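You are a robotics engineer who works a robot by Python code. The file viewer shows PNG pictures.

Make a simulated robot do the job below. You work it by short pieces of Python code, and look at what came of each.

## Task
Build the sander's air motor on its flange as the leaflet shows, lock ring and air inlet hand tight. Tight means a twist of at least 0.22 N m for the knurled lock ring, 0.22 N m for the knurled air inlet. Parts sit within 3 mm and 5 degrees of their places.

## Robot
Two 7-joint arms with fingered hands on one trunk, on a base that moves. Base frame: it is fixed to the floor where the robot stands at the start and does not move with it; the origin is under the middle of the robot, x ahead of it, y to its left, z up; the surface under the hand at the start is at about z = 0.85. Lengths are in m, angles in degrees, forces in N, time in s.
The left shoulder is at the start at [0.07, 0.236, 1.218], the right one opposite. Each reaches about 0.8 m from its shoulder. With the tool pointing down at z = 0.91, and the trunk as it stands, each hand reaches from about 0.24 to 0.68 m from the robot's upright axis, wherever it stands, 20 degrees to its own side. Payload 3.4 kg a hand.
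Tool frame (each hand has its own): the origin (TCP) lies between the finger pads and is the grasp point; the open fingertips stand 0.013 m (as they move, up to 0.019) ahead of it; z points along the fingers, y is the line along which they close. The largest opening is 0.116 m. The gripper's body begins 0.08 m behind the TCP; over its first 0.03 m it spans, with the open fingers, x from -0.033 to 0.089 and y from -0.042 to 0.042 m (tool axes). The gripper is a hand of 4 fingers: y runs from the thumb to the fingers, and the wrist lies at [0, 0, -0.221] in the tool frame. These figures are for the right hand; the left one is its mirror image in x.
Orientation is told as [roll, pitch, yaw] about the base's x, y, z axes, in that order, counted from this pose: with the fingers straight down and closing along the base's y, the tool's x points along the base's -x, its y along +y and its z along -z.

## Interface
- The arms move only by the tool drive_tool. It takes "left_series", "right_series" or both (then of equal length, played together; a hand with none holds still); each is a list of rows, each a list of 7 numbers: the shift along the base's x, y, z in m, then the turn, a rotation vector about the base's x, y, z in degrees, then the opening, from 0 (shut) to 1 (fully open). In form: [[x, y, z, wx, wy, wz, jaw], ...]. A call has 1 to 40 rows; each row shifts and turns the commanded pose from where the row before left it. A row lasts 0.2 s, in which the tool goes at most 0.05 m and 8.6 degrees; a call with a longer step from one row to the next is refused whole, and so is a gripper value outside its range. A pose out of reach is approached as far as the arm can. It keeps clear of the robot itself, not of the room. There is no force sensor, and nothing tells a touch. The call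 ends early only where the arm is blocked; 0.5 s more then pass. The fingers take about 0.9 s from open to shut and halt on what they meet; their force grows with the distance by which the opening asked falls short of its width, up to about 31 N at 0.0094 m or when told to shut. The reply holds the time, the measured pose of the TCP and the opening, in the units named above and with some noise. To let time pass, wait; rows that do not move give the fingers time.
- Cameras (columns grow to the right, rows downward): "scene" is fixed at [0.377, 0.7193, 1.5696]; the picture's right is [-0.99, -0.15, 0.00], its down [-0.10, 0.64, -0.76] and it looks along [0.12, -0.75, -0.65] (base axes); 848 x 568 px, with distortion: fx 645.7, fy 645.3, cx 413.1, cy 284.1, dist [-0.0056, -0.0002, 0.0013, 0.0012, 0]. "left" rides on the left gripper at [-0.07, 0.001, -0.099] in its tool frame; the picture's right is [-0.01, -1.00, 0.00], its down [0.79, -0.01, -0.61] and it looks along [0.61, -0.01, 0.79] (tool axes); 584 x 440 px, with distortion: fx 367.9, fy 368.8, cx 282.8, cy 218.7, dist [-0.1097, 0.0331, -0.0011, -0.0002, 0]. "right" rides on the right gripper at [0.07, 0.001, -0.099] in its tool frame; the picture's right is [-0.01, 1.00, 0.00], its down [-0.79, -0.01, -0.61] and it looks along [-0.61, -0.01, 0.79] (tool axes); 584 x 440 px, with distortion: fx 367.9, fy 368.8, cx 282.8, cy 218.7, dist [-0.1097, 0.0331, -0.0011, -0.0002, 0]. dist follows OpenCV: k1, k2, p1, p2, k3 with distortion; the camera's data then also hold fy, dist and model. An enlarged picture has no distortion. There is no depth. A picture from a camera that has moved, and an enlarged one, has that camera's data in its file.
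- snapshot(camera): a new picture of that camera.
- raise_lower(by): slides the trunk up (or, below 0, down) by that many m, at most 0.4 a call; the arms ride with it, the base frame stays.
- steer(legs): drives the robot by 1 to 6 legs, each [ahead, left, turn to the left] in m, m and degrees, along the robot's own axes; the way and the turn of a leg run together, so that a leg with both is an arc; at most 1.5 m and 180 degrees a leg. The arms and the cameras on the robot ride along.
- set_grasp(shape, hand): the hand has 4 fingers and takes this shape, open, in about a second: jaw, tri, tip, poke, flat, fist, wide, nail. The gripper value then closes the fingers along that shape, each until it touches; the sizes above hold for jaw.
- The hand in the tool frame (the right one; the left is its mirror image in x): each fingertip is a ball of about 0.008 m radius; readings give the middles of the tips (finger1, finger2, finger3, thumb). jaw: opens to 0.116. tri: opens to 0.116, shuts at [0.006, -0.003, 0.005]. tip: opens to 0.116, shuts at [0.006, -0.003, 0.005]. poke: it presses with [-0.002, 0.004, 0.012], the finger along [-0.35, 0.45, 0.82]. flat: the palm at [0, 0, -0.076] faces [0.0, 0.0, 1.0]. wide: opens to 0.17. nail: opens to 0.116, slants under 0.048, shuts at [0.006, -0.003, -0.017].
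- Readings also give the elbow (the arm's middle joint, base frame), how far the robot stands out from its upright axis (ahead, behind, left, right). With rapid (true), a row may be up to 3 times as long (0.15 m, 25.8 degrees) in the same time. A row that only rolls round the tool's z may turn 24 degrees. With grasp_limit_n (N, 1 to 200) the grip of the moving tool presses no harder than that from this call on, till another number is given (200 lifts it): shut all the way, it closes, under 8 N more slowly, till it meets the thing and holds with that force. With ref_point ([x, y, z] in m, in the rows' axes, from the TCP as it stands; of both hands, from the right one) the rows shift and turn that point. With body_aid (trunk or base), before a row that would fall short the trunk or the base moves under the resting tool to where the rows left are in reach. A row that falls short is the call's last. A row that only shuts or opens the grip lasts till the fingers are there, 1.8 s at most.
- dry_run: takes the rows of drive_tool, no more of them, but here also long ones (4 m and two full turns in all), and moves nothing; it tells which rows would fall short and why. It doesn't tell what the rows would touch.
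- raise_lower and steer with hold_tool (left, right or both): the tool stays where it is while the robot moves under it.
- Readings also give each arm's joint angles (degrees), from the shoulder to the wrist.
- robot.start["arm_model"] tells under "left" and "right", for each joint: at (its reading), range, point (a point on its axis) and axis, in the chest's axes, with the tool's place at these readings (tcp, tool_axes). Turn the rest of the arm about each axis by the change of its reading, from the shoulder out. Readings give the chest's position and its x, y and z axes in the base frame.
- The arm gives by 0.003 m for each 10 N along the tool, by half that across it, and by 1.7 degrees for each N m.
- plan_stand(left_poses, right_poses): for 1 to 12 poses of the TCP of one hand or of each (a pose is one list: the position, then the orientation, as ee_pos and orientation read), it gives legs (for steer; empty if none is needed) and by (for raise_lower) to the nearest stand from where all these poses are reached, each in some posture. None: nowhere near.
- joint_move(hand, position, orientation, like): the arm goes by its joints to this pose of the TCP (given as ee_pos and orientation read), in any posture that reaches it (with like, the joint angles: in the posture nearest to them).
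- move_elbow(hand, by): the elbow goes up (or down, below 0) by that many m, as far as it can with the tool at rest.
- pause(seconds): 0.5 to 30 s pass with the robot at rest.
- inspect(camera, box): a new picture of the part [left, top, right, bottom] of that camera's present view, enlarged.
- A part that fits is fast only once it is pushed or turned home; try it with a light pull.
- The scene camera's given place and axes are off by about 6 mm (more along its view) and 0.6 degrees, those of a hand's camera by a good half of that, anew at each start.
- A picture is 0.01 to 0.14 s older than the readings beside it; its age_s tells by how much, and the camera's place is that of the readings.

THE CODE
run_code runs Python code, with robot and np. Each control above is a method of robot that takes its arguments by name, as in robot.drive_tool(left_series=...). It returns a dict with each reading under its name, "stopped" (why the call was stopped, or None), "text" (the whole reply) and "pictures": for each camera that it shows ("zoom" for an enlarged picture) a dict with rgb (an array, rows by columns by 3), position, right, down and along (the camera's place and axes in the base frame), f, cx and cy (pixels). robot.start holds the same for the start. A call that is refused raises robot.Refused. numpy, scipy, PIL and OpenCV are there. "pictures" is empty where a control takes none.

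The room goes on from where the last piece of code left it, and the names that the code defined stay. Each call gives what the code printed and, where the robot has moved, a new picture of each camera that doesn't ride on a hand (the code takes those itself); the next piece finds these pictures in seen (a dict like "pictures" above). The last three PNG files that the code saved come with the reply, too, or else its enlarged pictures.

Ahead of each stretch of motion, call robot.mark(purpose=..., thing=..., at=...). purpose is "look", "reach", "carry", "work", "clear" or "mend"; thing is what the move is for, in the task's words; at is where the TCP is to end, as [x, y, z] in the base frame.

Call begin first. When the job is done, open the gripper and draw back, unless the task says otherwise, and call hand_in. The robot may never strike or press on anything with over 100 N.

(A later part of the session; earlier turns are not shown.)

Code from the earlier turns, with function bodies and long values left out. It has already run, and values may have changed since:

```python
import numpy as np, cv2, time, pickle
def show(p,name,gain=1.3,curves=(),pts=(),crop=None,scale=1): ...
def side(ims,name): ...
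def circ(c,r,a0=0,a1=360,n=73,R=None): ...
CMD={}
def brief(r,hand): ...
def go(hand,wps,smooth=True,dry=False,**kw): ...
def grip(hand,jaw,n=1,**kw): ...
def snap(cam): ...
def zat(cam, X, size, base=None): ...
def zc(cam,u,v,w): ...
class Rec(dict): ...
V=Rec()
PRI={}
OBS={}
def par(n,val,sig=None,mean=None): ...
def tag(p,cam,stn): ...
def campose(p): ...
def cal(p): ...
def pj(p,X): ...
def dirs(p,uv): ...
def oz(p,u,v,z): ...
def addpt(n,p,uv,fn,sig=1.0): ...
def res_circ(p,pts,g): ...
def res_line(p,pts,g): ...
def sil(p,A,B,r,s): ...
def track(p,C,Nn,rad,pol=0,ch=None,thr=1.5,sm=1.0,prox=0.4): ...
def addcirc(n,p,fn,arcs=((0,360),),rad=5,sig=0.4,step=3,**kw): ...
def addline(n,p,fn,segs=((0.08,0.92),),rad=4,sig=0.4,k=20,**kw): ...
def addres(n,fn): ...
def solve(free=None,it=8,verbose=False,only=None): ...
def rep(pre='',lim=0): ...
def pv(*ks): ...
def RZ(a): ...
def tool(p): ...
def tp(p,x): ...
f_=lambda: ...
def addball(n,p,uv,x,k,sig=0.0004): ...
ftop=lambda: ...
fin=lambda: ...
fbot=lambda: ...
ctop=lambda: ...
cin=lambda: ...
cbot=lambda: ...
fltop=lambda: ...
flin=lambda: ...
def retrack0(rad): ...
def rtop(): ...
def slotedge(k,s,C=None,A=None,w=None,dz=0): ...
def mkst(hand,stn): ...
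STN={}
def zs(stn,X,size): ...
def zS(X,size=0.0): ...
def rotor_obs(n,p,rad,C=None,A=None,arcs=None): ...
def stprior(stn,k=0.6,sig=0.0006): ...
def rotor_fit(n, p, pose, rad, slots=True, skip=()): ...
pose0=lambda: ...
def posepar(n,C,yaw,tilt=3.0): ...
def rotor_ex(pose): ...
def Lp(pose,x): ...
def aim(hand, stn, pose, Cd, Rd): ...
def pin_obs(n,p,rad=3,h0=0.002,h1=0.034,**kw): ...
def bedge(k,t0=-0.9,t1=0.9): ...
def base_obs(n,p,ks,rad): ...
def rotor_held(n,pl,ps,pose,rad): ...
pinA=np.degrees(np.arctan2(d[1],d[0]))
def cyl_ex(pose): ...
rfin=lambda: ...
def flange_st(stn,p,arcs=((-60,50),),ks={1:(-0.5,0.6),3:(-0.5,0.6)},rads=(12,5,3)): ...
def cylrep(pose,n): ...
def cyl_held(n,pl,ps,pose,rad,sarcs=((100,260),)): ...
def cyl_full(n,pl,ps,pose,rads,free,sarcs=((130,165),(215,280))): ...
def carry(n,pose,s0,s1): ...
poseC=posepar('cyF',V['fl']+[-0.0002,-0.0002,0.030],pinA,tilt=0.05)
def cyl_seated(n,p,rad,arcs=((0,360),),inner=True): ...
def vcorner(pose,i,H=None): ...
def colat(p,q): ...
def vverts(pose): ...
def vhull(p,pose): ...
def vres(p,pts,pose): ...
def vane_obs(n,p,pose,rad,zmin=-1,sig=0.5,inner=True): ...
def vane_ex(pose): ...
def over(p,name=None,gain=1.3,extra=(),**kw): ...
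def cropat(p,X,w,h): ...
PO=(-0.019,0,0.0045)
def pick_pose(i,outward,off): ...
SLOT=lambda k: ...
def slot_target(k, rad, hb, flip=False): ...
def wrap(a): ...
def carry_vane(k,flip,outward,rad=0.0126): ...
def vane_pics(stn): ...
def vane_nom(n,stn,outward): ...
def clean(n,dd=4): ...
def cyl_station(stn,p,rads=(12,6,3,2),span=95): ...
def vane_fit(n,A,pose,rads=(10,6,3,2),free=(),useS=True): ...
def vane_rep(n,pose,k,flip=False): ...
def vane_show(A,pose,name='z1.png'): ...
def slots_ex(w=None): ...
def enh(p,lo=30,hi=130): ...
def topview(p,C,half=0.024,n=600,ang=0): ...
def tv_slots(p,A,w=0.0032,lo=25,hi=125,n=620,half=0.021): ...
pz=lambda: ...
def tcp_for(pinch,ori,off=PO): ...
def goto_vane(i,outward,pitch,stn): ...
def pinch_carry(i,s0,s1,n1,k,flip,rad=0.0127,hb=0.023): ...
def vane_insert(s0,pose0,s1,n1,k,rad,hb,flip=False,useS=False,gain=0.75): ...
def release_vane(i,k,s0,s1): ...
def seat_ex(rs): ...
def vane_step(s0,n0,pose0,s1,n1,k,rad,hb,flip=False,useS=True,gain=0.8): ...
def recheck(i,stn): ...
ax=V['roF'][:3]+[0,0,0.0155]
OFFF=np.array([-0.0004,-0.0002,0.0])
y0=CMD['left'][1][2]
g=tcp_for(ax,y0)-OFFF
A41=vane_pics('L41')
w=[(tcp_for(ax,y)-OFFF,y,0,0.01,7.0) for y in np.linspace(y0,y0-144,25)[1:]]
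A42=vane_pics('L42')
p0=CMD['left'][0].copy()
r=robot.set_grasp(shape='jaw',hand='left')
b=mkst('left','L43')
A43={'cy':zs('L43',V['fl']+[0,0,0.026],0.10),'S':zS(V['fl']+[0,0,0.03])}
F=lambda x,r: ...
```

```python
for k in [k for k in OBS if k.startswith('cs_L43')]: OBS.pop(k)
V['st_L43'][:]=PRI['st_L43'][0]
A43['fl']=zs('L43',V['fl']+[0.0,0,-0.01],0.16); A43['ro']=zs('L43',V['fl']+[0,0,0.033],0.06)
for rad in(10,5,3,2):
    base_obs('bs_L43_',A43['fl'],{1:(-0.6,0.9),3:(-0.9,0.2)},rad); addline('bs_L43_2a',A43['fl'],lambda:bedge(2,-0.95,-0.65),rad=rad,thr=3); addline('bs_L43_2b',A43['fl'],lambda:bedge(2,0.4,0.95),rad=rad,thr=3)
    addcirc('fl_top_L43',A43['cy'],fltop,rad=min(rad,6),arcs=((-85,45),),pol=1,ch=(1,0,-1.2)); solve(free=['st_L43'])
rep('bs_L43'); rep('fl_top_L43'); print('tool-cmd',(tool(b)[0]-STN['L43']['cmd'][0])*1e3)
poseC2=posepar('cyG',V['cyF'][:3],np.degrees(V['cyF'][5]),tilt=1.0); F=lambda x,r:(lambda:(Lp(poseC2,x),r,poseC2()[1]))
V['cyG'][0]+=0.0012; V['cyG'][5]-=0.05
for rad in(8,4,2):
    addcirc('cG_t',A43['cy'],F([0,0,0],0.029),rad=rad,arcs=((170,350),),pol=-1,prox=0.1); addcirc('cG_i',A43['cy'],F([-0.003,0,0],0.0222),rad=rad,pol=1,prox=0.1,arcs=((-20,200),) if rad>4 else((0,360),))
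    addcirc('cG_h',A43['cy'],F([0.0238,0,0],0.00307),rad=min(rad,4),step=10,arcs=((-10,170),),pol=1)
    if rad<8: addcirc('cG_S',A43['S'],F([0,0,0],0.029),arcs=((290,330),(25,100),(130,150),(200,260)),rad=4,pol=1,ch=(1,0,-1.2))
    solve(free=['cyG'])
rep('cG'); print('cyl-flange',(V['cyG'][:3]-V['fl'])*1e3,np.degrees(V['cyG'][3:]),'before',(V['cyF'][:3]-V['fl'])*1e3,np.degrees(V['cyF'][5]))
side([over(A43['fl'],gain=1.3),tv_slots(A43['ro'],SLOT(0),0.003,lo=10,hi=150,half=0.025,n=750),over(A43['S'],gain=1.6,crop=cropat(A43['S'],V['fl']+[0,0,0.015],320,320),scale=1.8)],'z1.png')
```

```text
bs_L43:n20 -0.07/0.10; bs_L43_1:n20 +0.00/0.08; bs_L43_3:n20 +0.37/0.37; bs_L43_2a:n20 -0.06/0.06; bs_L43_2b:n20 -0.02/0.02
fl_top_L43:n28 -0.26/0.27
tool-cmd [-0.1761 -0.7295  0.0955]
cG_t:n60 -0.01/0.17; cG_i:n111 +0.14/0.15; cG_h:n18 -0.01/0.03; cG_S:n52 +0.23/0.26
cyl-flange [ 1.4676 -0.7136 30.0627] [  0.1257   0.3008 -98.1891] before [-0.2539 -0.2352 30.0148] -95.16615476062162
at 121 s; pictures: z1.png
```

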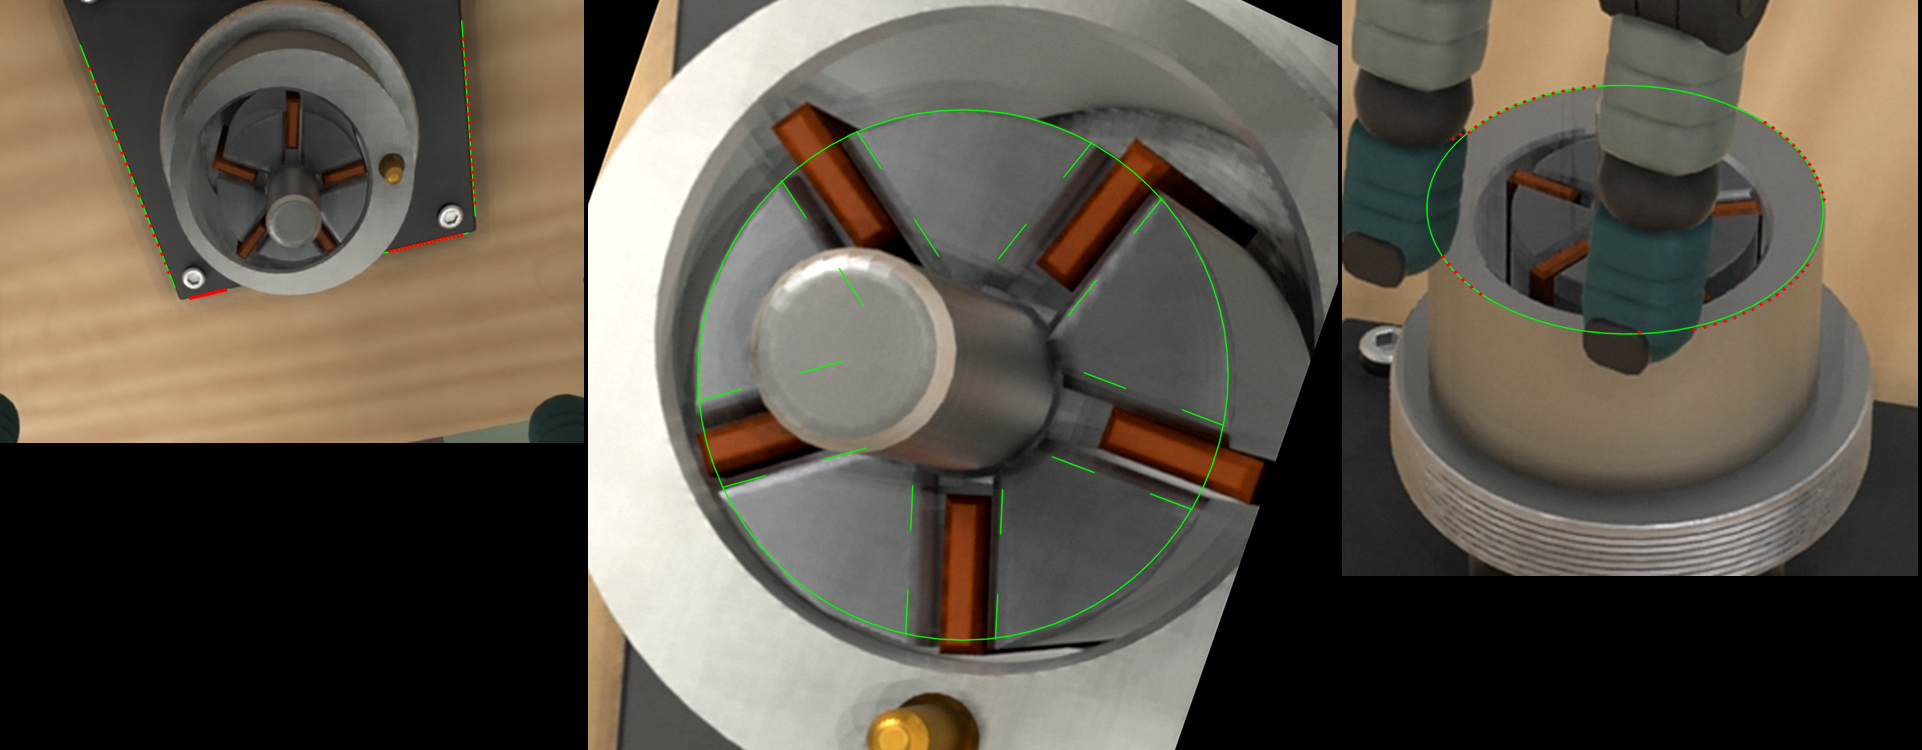

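```python
ax=V['roF'][:3]+[0,0,0.015]; OFFF=np.array([-0.0003,-0.0002,0.0])
ori=np.array([0,4.8,-50.]); g=tcp_for(ax,ori)-OFFF
robot.mark(purpose='mend',thing='vanes, by turning the rotor',at=list(g))
w=[(g+[0,0,0.02],ori,0.25,0.01),(g,ori,0.16,0.008)]
go('left',w,dry=True); r=go('left',w)
def shaft_state(stn,name='z1.png'):
    b=mkst('left',stn); stprior(stn,0.7,0.001); A=vane_pics(stn); A['fl']=zs(stn,V['fl']+[0.0,0,-0.01],0.16)
    o,_=campose(b); az=np.degrees(np.arctan2(*(o-V['fl'])[1::-1]))
    for rad in(12,6,3,2):
        for k in range(4):
            n=f'bs_{stn}_{k}'; addline(n,A['fl'],lambda k=k:bedge(k,-0.95,0.95),rad=rad,thr=6,prox=0.1,k=40,segs=((0,1),))
            if n in OBS:
                o_=OBS[n]; U=pj(A['fl'],np.array(o_['fn']())); d=(U[1]-U[0])/np.linalg.norm(U[1]-U[0]); nn=np.array([-d[1],d[0]]); nn*=np.sign(nn@(U[0]-pj(A['fl'],np.r_[V['fl'][:2],V['bsz']])[0]))
                pts=o_['pts']; ci=colat(A['fl'],pts-4*nn); co=colat(A['fl'],pts+5*nn); ok=(co[:,0]>1.25*co[:,2])&(co[:,0]>1.5*ci[:,0])&(abs(ci[:,0]-ci[:,1])<0.12*ci[:,1]+2)
                if ok.sum()<4 or (RZ(V['bsA'][0]+k*np.pi/2)[:,0]@(o-V['fl'])>0.055): OBS.pop(n)
                else: pts=pts[ok]; o_['pts']=pts; o_['res']=lambda o_=o_,pts=pts:res_line(o_['p'],pts,o_['fn']()); o_['w']=2.5*min(1,np.sqrt(3/len(pts)))
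        addcirc('fl_top_'+stn,A['cy'],fltop,rad=min(rad*1.3,12),arcs=((az-65,az+65),),pol=1,ch=(1,0,-1.2),prox=0.1); solve(free=['st_'+stn])
    n='rs_'+stn; par(n,[0,0],0.05); p=A['v']
    P=lambda h:V['fl']+np.array([V[n][0]*(h+0.004),V[n][1]*(h+0.004),h])
    for rad in(22,10,4,2):
        addcirc(n+'_c',p,lambda:(P(V['shz'][0]),V['shR2'][0]),arcs=((az-65,az+65),),rad=rad,pol=-1,step=5,prox=0.1); solve(free=[n])
    X,R=tool(b); e=R.T@(P(0.0445)-tp(b,PO))
    print('tool-cmd',np.round((X-STN[stn]['cmd'][0])*1e3,2),'pinch-axis',np.round((tp(b,PO)-ax)*1e3,2),'shaft lean at pinch mm',np.round((P(0.0445)-V['fl'])[:2]*1e3,2),'shaft in pinch (tool x,y)',np.round(e[:2]*1e3,2))
    side([over(A['fl'],gain=1.3),over(p,gain=1.3),tv_slots(A['cy'],SLOT(0),0.003,lo=10,hi=150,half=0.027,n=500)],name); return A,e
par('shz',0.0485,0.001)
A44,e=shaft_state('L44')
```

```text
9 rows: every row is in reach
t 123.7 stop None left pos [0.4572, -0.0513, 0.9604] ori [0.1, 4.8, -50.1] gap 0.0179 q [86.8, 1.7, -92.8, 73.6, -90.7, 90.8, -68.0]
   cmd [ 0.4565 -0.0507  0.9606] [  0.    4.8 -50. ] 0.16 meas-cmd mm [ 0.7 -0.6 -0.2] tips [[-0.0181, 0.0171, 0.0051], [0.0188, 0.018, 0.0046], [0.0196, -0.0171, 0.0054], [-0.019, -0.0168, 0.0042]]
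tool-cmd [ 0.54  0.01 -0.17] pinch-axis [ 0.82  0.2  -0.2 ] shaft lean at pinch mm [-0.21 -0.18] shaft in pinch (tool x,y) [ 0.3  -0.95]
at 124 s; pictures: scene, z1.png
```

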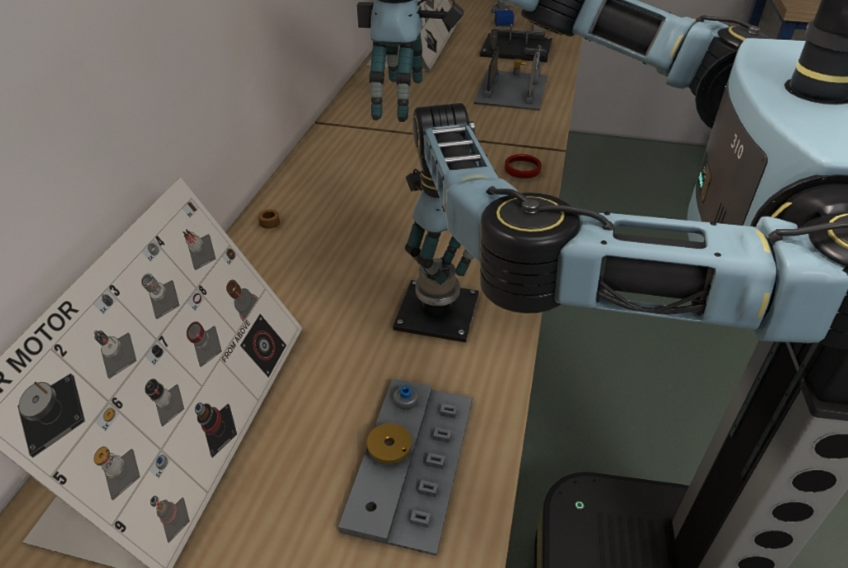

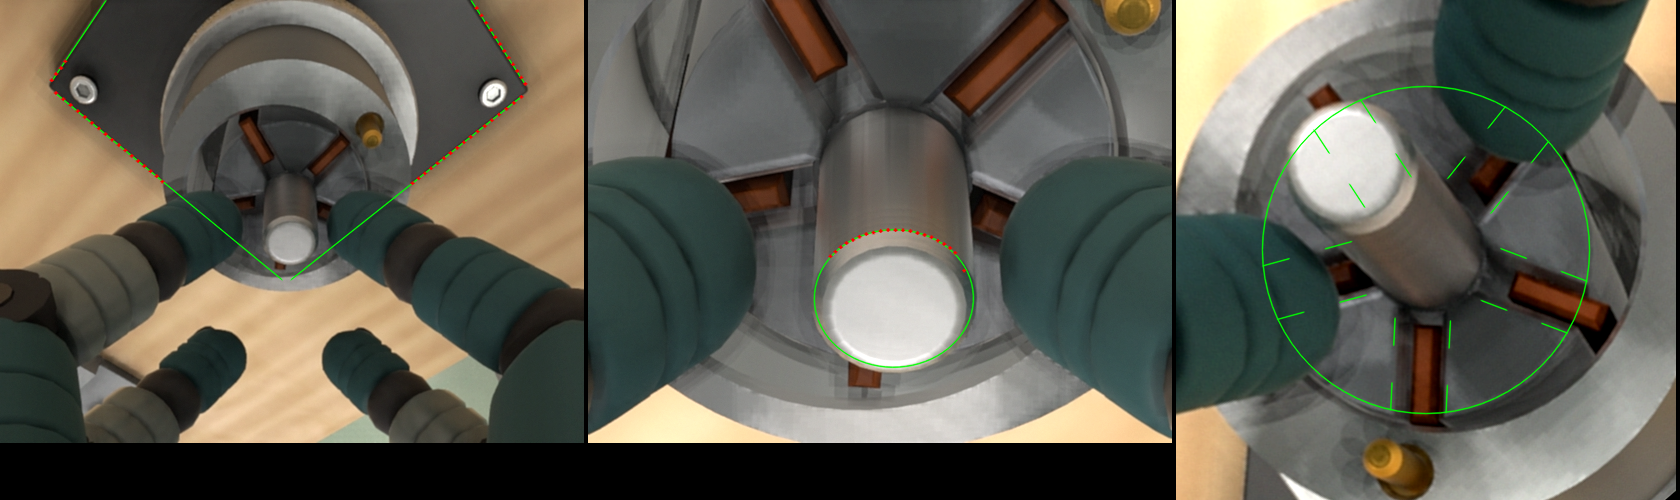

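```python
OFFF=np.array([0.0004,0.0001,0.0]); g=tcp_for(ax,ori)-OFFF
go('left',[(g,ori,0.13,0.002)],smooth=False)
r=grip('left',0.0,n=3,grasp_limit_n=2.5)
A45,e=shaft_state('L45')
```

```text
t 124.5 stop None left pos [0.4558, -0.0499, 0.9598] ori [0.1, 4.8, -50.0] gap 0.0142 q [86.9, 1.7, -92.8, 73.9, -90.7, 90.8, -67.7]
   cmd [ 0.4558 -0.051   0.9606] [  0.    4.8 -50. ] 0.13 meas-cmd mm [ 0.   1.1 -0.8] tips [[-0.0193, 0.0148, 0.0044], [0.0192, 0.015, 0.004], [0.0194, -0.0153, 0.0052], [-0.0184, -0.0159, 0.0048]]
t 125.7 stop None left pos [0.4556, -0.0501, 0.9596] ori [0.1, 4.8, -50.1] gap 0.0055 q [86.8, 1.7, -92.8, 73.9, -90.7, 90.8, -67.8]
   cmd [ 0.4558 -0.051   0.9606] [  0.    4.8 -50. ] 0.0 meas-cmd mm [-0.2  0.9 -1. ] tips [[-0.0194, 0.0134, 0.0051], [0.0183, 0.0066, 0.0037], [0.0195, -0.0064, 0.0042], [-0.0188, -0.0108, 0.005]]
tool-cmd [ 0.08  0.04 -0.11] pinch-axis [-0.32 -0.06 -0.11] shaft lean at pinch mm [0.3  0.38] shaft in pinch (tool x,y) [-0.13  0.83]
at 126 s; pictures: scene, z1.png
```

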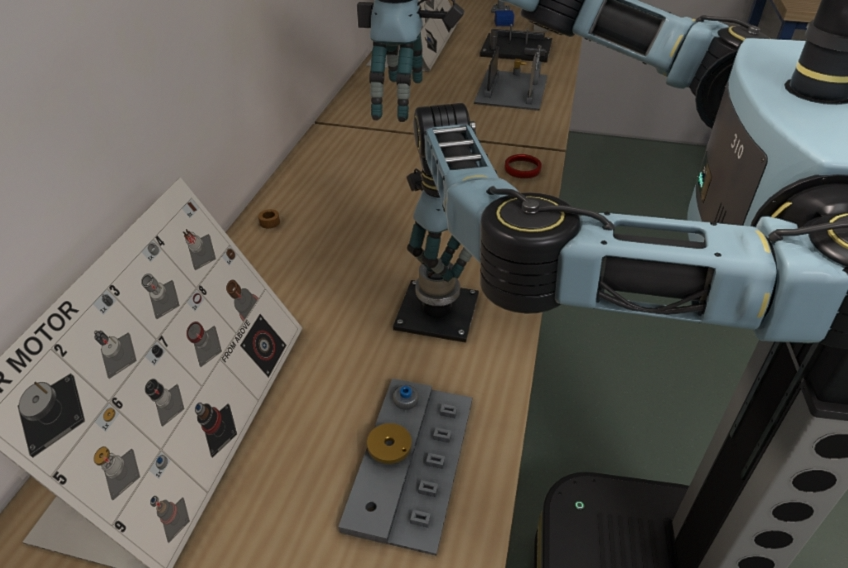

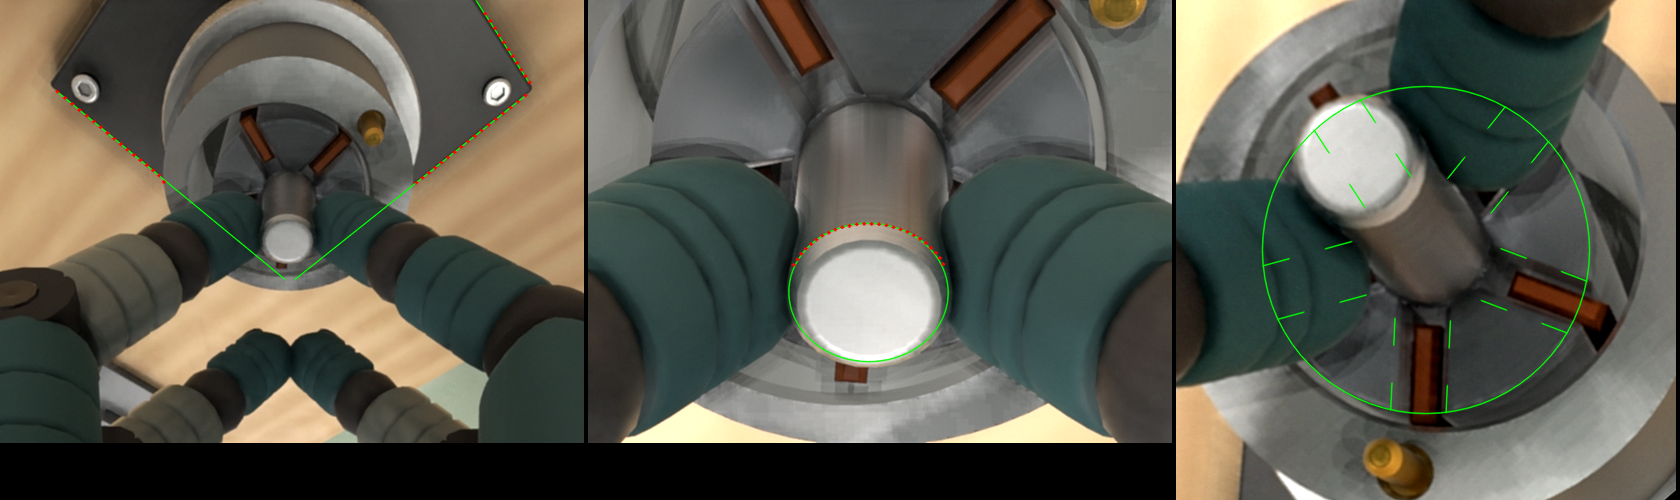

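```python
def spin(y1,OFF):
    y0=CMD['left'][1][2]; n=int(abs(y1-y0)/6)
    w=[(tcp_for(ax,[0,4.8,y])-OFF,[0,4.8,y],0,0.01,8.0) for y in np.linspace(y0,y1,n+1)[1:]]
    robot.mark(purpose='mend',thing='vanes, by turning the rotor',at=list(w[-1][0])); return go('left',w)
OFFF=np.array([0.0003,0.0001,0.0])
r=spin(22,OFFF)
A46,e=shaft_state('L46')
```

```text
t 128.5 stop None left pos [0.4509, -0.0716, 0.96] ori [0.1, 4.5, 21.9] gap 0.0041 q [85.4, 1.7, -91.0, 73.9, -89.7, 87.3, 4.0]
   cmd [ 0.4506 -0.0721  0.9606] [ 0.   4.8 22. ] 0.0 meas-cmd mm [ 0.3  0.5 -0.6] tips [[-0.0194, 0.0134, 0.0051], [0.0183, 0.0066, 0.0037], [0.0195, -0.0064, 0.0042], [-0.0188, -0.0108, 0.005]]
tool-cmd [ 0.07 -0.46  0.33] pinch-axis [-0.21 -0.54  0.43] shaft lean at pinch mm [0.87 0.97] shaft in pinch (tool x,y) [-1.69  0.94]
at 129 s; pictures: scene, z1.png
```

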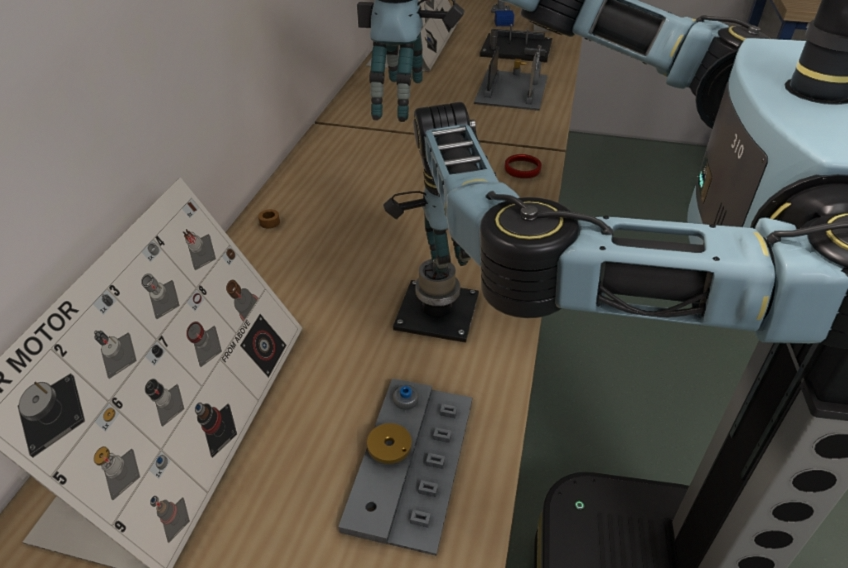

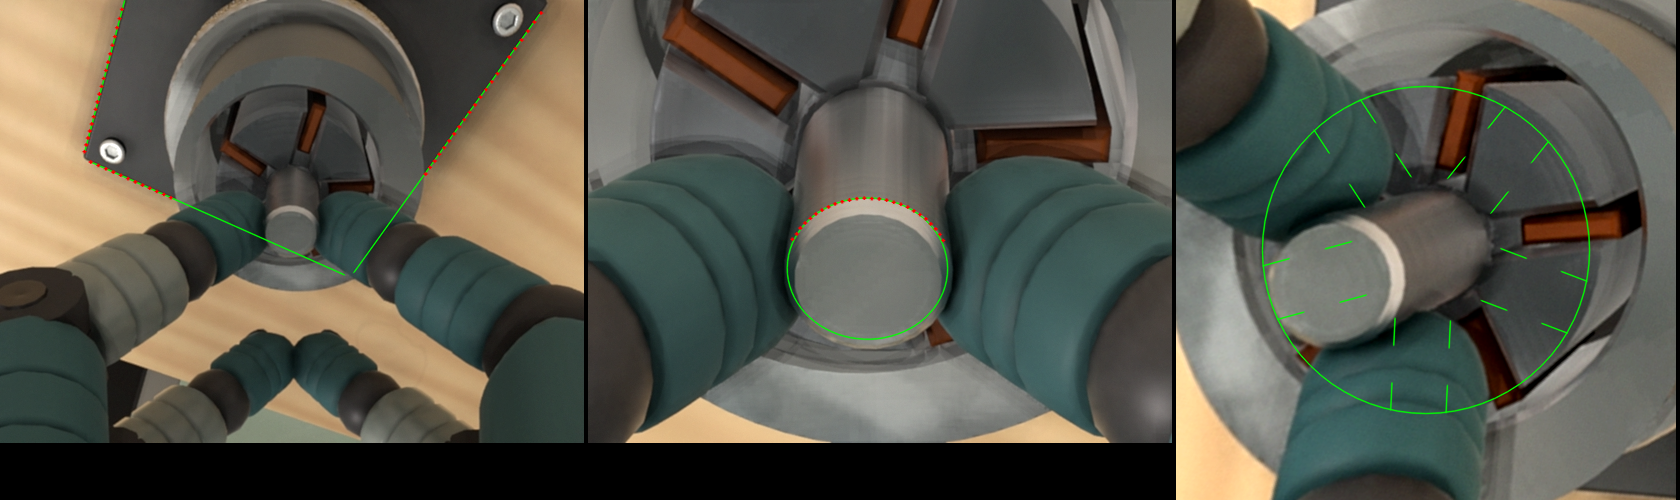

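```python
ex=[circ(Lp(poseC2,[0,0,0]),0.029),circ(Lp(poseC2,[-0.003,0,0]),0.0222),circ(V['roF'][:3],0.0177)]
side([over(A46['S'],gain=2,crop=cropat(A46['S'],V['roF'][:3],260,230),scale=3.4,extra=ex),over(A46['cy'],gain=1.5,crop=(90,20,500,400),scale=2.1,extra=ex)],'z1.png')
```

```text
at 129 s; pictures: z1.png
```

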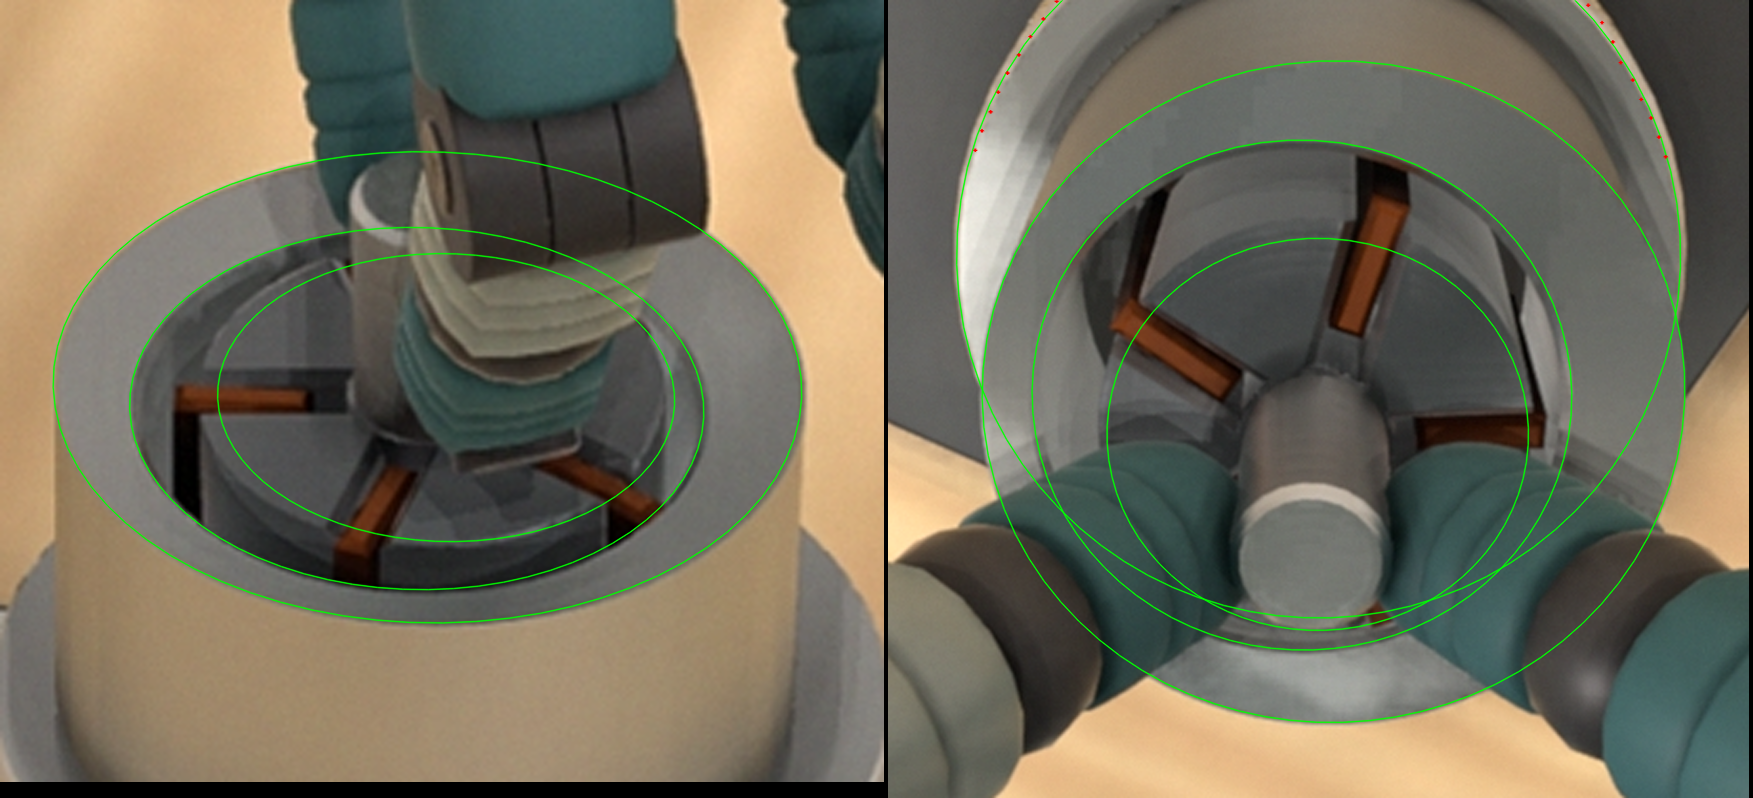

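```python
p0=CMD['left'][0].copy(); p1=p0+[-0.0009,-0.001,0]
g=np.r_[V['cyG'][:2],V['cyG'][2]-0.005]-np.array([0.0,-0.0002,0])
robot.mark(purpose='mend',thing='cylinder and vanes',at=list(g))
w=[(p1,None,0,0.0012),(p1,None,0.2,0.001),(p1+[0.003,0.001,0.002],None,0.55,0.003),(g+[0,0,0.02],[0,0,22],0.55,0.008),(g,[0,0,22],0.53,0.01)]
go('left',w,dry=True); r=go('left',w)
def cyl_state(stn,n,guess,name='z1.png',A0=None):
    b=mkst('left',stn); stprior(stn,0.7,0.001); A={'cy':zs(stn,V['fl']+[0,0,0.026],0.085),'fl':zs(stn,V['fl']+[0.0,0,-0.01],0.18),'S':zS(V['fl']+[0,0,0.02])}
    o,_=campose(b); az=np.degrees(np.arctan2(*(o-V['fl'])[1::-1]))
    for rad in(10,5,3,2):
        for k in range(4):
            m=f'bs_{stn}_{k}'; addline(m,A['fl'],lambda k=k:bedge(k,-0.95,0.95),rad=rad,thr=6,prox=0.1,k=40,segs=((0,1),))
            if m in OBS:
                o_=OBS[m]; U=pj(A['fl'],np.array(o_['fn']())); d=(U[1]-U[0])/np.linalg.norm(U[1]-U[0]); nn=np.array([-d[1],d[0]]); nn*=np.sign(nn@(U[0]-pj(A['fl'],np.r_[V['fl'][:2],V['bsz']])[0]))
                pts=o_['pts']; ci=colat(A['fl'],pts-4*nn); co=colat(A['fl'],pts+5*nn); ok=(co[:,0]>1.25*co[:,2])&(co[:,0]>1.5*ci[:,0])&(abs(ci[:,0]-ci[:,1])<0.12*ci[:,1]+2)
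                if ok.sum()<4 or (RZ(V['bsA'][0]+k*np.pi/2)[:,0]@(o-V['fl'])>0.058): OBS.pop(m)
                else: pts=pts[ok]; o_['pts']=pts; o_['res']=lambda o_=o_,pts=pts:res_line(o_['p'],pts,o_['fn']()); o_['w']=2.5*min(1,np.sqrt(3/len(pts)))
        addcirc('fl_top_'+stn,A['fl'],fltop,rad=min(rad,8),arcs=((az-50,az+50),),pol=1,ch=(1,0,-1.2),prox=0.1); solve(free=['st_'+stn])
    pose=posepar(n,guess[:3],np.degrees(guess[5]),tilt=0.3); PRI[n][0][2]=V['fl'][2]+0.030; PRI[n][1][2]=0.0003; F=lambda x,r:(lambda:(Lp(pose,x),r,pose()[1])); a=az-np.degrees(guess[5])
    for rad in(14,7,3,2):
        addcirc(n+'_t',A['cy'],F([0,0,0],0.029),rad=rad,arcs=((a-45,a+45),),pol=1,ch=(1,0,-1.1),thr=0.6,prox=0.1); clean(n+'_t')
        addcirc(n+'_t2',A['cy'],F([0,0,0],0.029),rad=rad,arcs=((a+150,a+210),(a+80,a+100),(a-100,a-80)),prox=0.1); clean(n+'_t2')
        addcirc(n+'_i',A['cy'],F([-0.003,0,0],0.0222),rad=rad,arcs=((a-80,a+80),),pol=1,prox=0.1); clean(n+'_i')
        if rad<8: addcirc(n+'_h',A['cy'],F([0.0238,0,0],0.00307),rad=rad,step=10,arcs=((a-80,a+80),),pol=1)
        if rad<4: addline(n+'_Ss',A['S'],lambda:sil(A['S'],Lp(pose,[0,0,-0.029]),Lp(pose,[0,0,-0.02]),0.029,1),rad=3); addline(n+'_Ss2',A['S'],lambda:sil(A['S'],Lp(pose,[0,0,-0.029]),Lp(pose,[0,0,-0.02]),0.029,-1),rad=3)
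        solve(free=[n])
    X,R=tool(b); print('tool-cmd',np.round((X-STN[stn]['cmd'][0])*1e3,2),'cyl-flange',np.round((V[n][:3]-V['fl'])*1e3,2),'turn',np.round(np.degrees(V[n][5])-pinA,2),'cyl in tool',np.round(R.T@(V[n][:3]-X)*1e3,2))
    half=0.025;N=625; im=topview(A['cy'],V['roF'][:3]-[0,0,0.0004],half,N); f=lambda P:np.c_[(P[:,0]+half)/(2*half)*(N-1),(half-P[:,1])/(2*half)*(N-1)]
    tv=show(enh({'rgb':im},10,150),None,1,curves=[f(circ([0,0,0],r_)) for r_ in(0.0068,0.0176,0.0206)])
    side([over(A['cy'],gain=1.3),tv,over(A['S'],gain=1.6,crop=cropat(A['S'],V['fl']+[0,0,0.015],320,320),scale=1.6)],name); return A,pose
A47,pc47=cyl_state('L47','cy47',V['cyG'].copy())
```

```text
10 rows: every row is in reach
t 131.3 stop None left pos [0.4678, -0.0656, 0.9347] ori [0.1, -0.1, 21.8] gap 0.0621 q [84.4, 1.0, -94.2, 72.2, -94.2, 84.1, 3.4]
   cmd [ 0.4697 -0.0656  0.9351] [ 0.  0. 22.] 0.53 meas-cmd mm [-1.9  0.  -0.4] tips [[-0.0192, 0.0385, 0.0048], [0.0197, 0.0388, 0.0051], [0.019, -0.0387, 0.005], [-0.0197, -0.04, 0.0055]]
tool-cmd [-0.56 -0.63  0.35] cyl-flange [ 1.09 -0.69 30.18] turn -3.13 cyl in tool [-0.35  0.36 -4.76]
at 131 s; pictures: scene, z1.png
```

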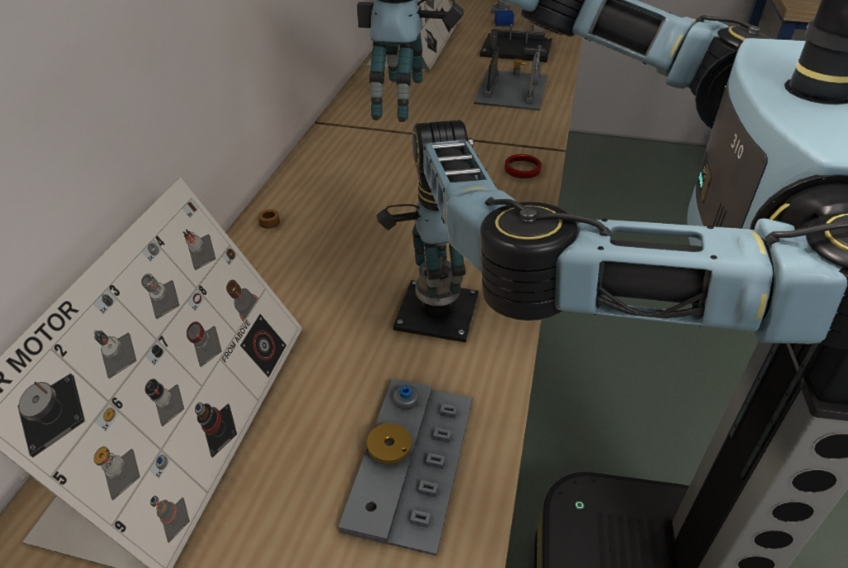

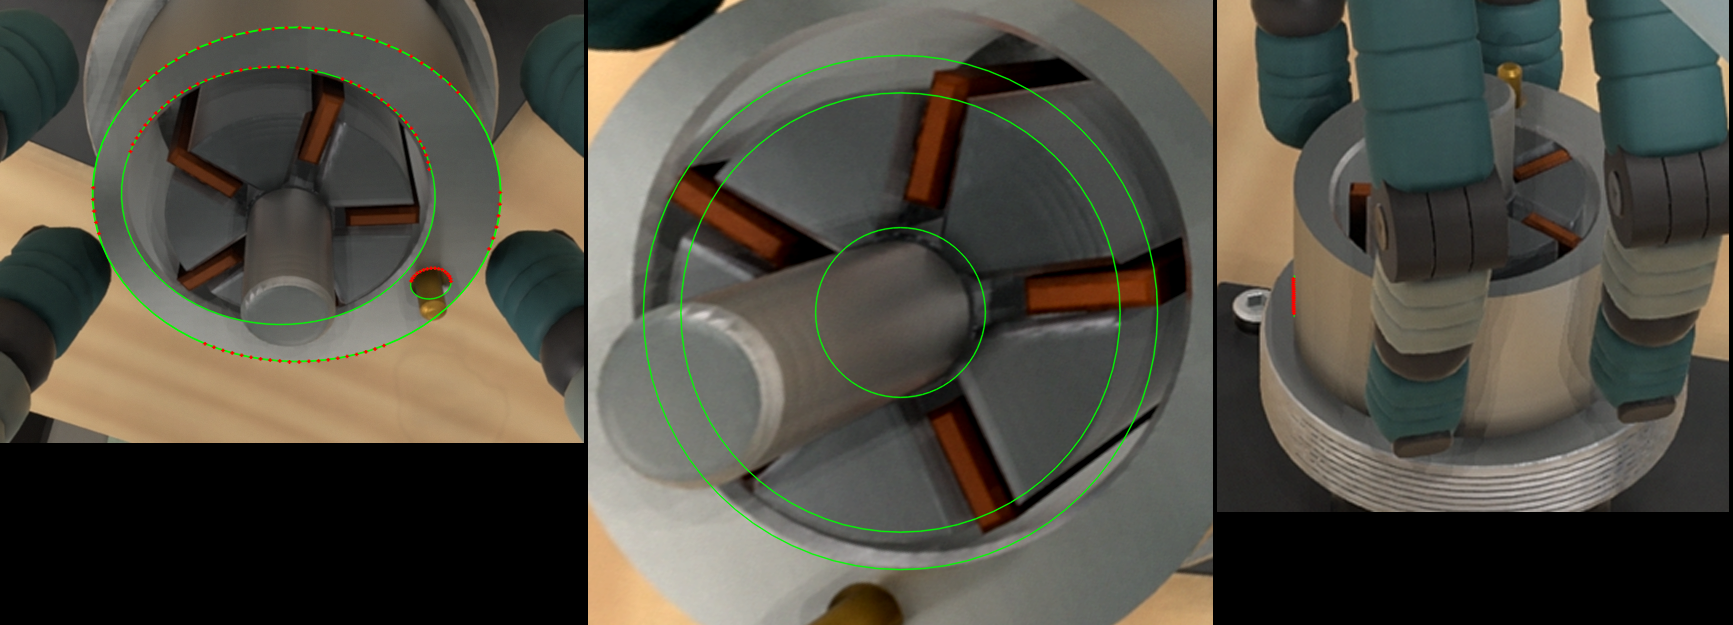

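```python
r=grip('left',0.0,grasp_limit_n=12)
def swing(d,shift=(0,0),v=1.5):
    p0,o0,_=CMD['left']; c=np.r_[V['pin'],p0[2]]
    return go('left',[(c+RZ(np.radians(d))@(p0-c)+np.r_[shift,0],o0+[0,0,d],0,0.001,v)])
r=swing(-2.9)
gs=V['cy47'].copy(); gs[0]+=0.0011; gs[5]-=np.radians(2.7)
A48,pc48=cyl_state('L48','cy48',gs)
```

```text
t 132.8 stop None left pos [0.4679, -0.0655, 0.9342] ori [0.1, -0.1, 21.8] gap 0.0421 q [84.4, 1.0, -94.3, 72.2, -94.3, 84.1, 3.4]
   cmd [ 0.4697 -0.0656  0.9351] [ 0.  0. 22.] 0.0 meas-cmd mm [-1.8  0.1 -0.9] tips [[-0.0193, 0.0288, 0.0049], [0.0195, 0.0292, 0.0036], [0.0188, -0.0282, 0.0041], [-0.0192, -0.0276, 0.0038]]
t 133.9 stop None left pos [0.4697, -0.0655, 0.9339] ori [0.3, 0.1, 19.2] gap 0.042 q [84.4, 0.7, -94.3, 71.4, -94.0, 84.3, 0.4]
   cmd [ 0.4709 -0.0658  0.9351] [ 0.   0.  19.1] 0.0 meas-cmd mm [-1.2  0.3 -1.2] tips [[-0.0193, 0.0288, 0.0049], [0.0195, 0.0292, 0.0036], [0.0188, -0.0282, 0.0041], [-0.0194, -0.0273, 0.0045]]
tool-cmd [-0.96 -0.2  -0.84] cyl-flange [ 1.83 -0.38 29.88] turn -4.92 cyl in tool [-0.32  0.49 -5.65]
at 134 s; pictures: scene, z1.png
```

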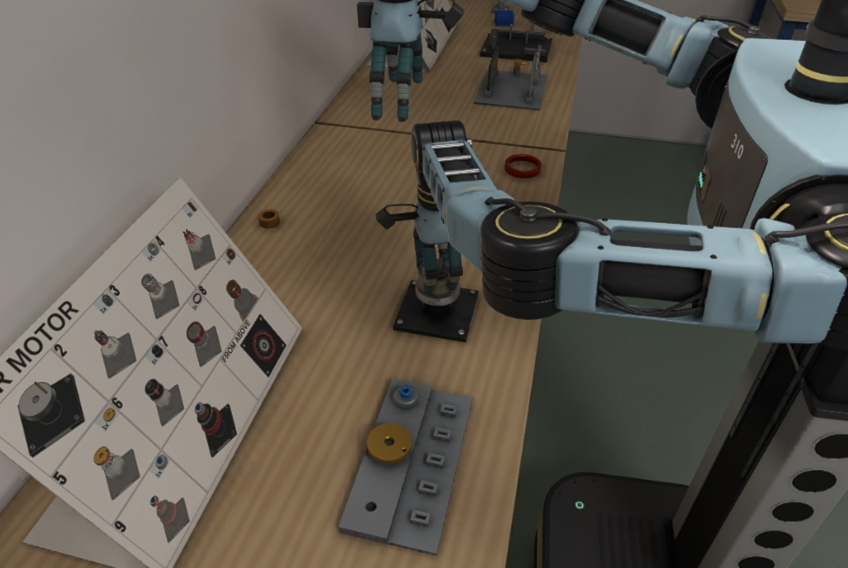

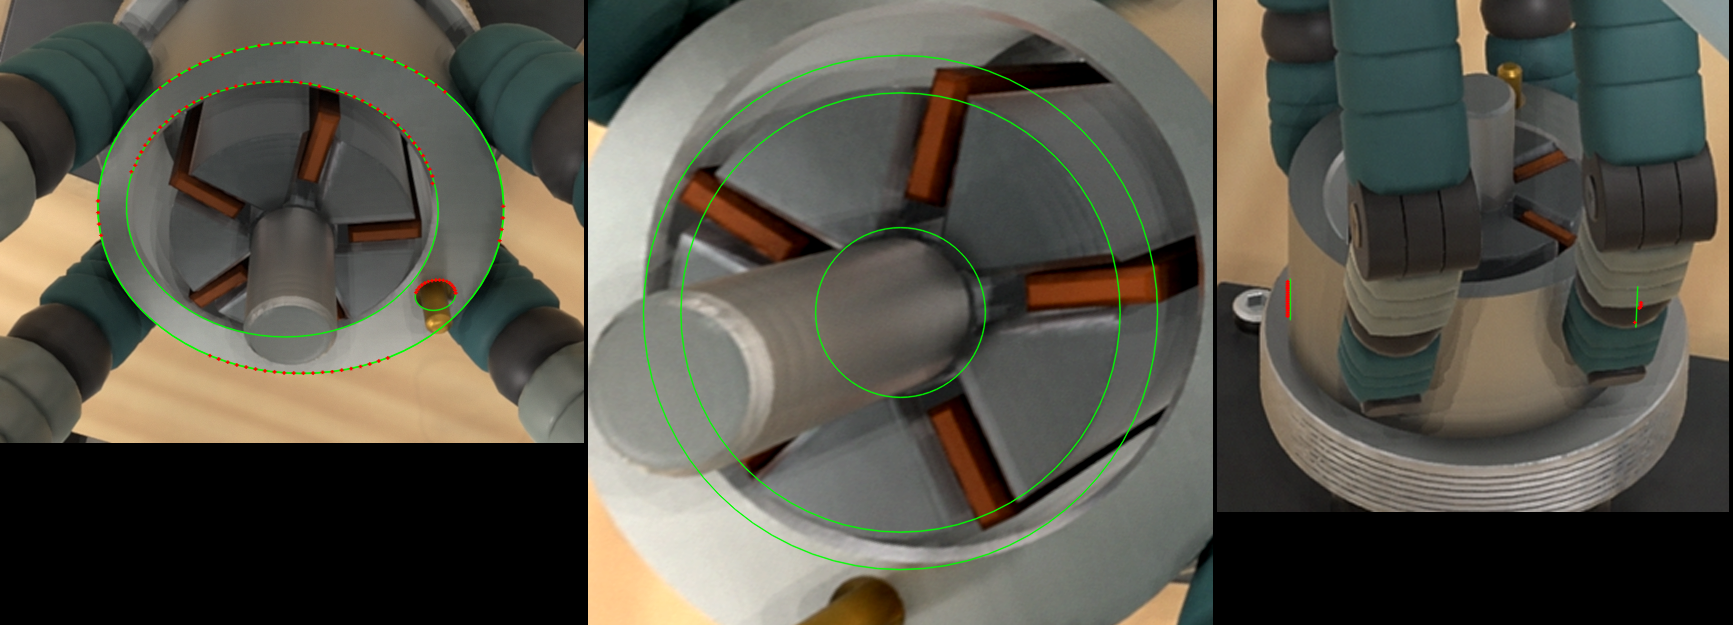

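```python
p0,o0,_=CMD['left']; c=np.r_[V['pin'],p0[2]]
W=lambda d,sh:(c+RZ(np.radians(d))@(p0-c)+np.r_[sh,0],o0+[0,0,d],0,0.001,2.0)
a=W(-1.5,[0.0003,-0.0006]); a2=(a[0]+[0,0,1e-4],a[1],0,1e-4*0.6)
r=go('left',[a,a2,W(11.2,[0,-0.0005])])
gs=V['cy48'].copy(); gs[0]=V['fl'][0]-0.0023; gs[1]=V['fl'][1]-0.0003; gs[5]=np.radians(pinA+5.5)
A49,pc49=cyl_state('L49','cy49',gs)
```

```text
t 136.6 stop None left pos [0.4666, -0.0651, 0.9344] ori [0.3, 0.1, 29.9] gap 0.0418 q [84.3, 1.2, -94.1, 72.9, -94.3, 84.3, 12.0]
   cmd [ 0.4663 -0.0658  0.9351] [ 0.   0.  30.3] 0.0 meas-cmd mm [ 0.3  0.7 -0.7] tips [[-0.0193, 0.0288, 0.0049], [0.0195, 0.0292, 0.0036], [0.0188, -0.0282, 0.0041], [-0.0194, -0.0273, 0.0045]]
tool-cmd [-0.32 -0.47 -0.59] cyl-flange [-2.26 -0.42 30.31] turn 5.69 cyl in tool [-0.38  0.7  -5.83]
at 137 s; pictures: scene, z1.png
```

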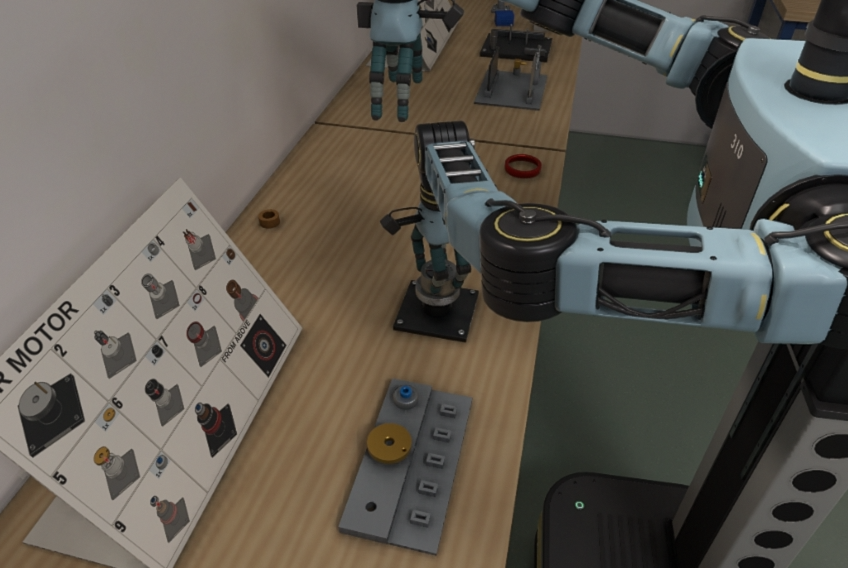

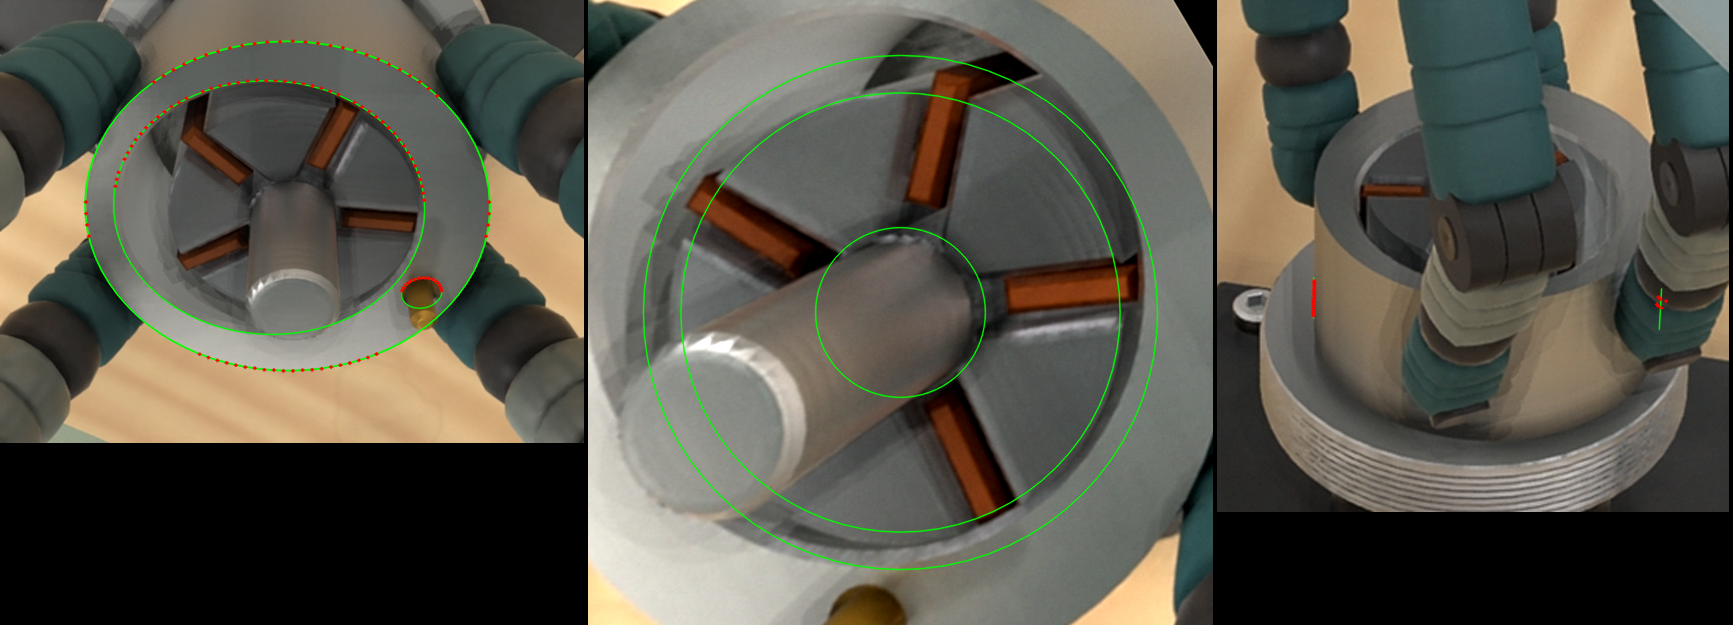

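```python
r=swing(-5.6,shift=(-0.0001,0.0003),v=2.0)
gs=V['cy49'].copy(); gs[0]=V['fl'][0]; gs[1]=V['fl'][1]; gs[5]=np.radians(pinA)
A50,pc50=cyl_state('L50','cy50',gs)
```

```text
t 138.3 stop None left pos [0.4679, -0.0644, 0.9349] ori [0.1, 0.0, 24.5] gap 0.041 q [84.4, 1.0, -94.2, 72.3, -94.2, 84.3, 6.3]
   cmd [ 0.4684 -0.0657  0.9351] [ 0.   0.  24.7] 0.0 meas-cmd mm [-0.5  1.3 -0.2] tips [[-0.0189, 0.0296, 0.0039], [0.0195, 0.0292, 0.0036], [0.0188, -0.0282, 0.0041], [-0.0194, -0.0273, 0.0045]]
tool-cmd [-0.65 -0.55 -0.42] cyl-flange [-0.37 -0.38 30.3 ] turn 0.33 cyl in tool [-0.35  0.65 -5.65]
at 138 s; pictures: scene, z1.png
```

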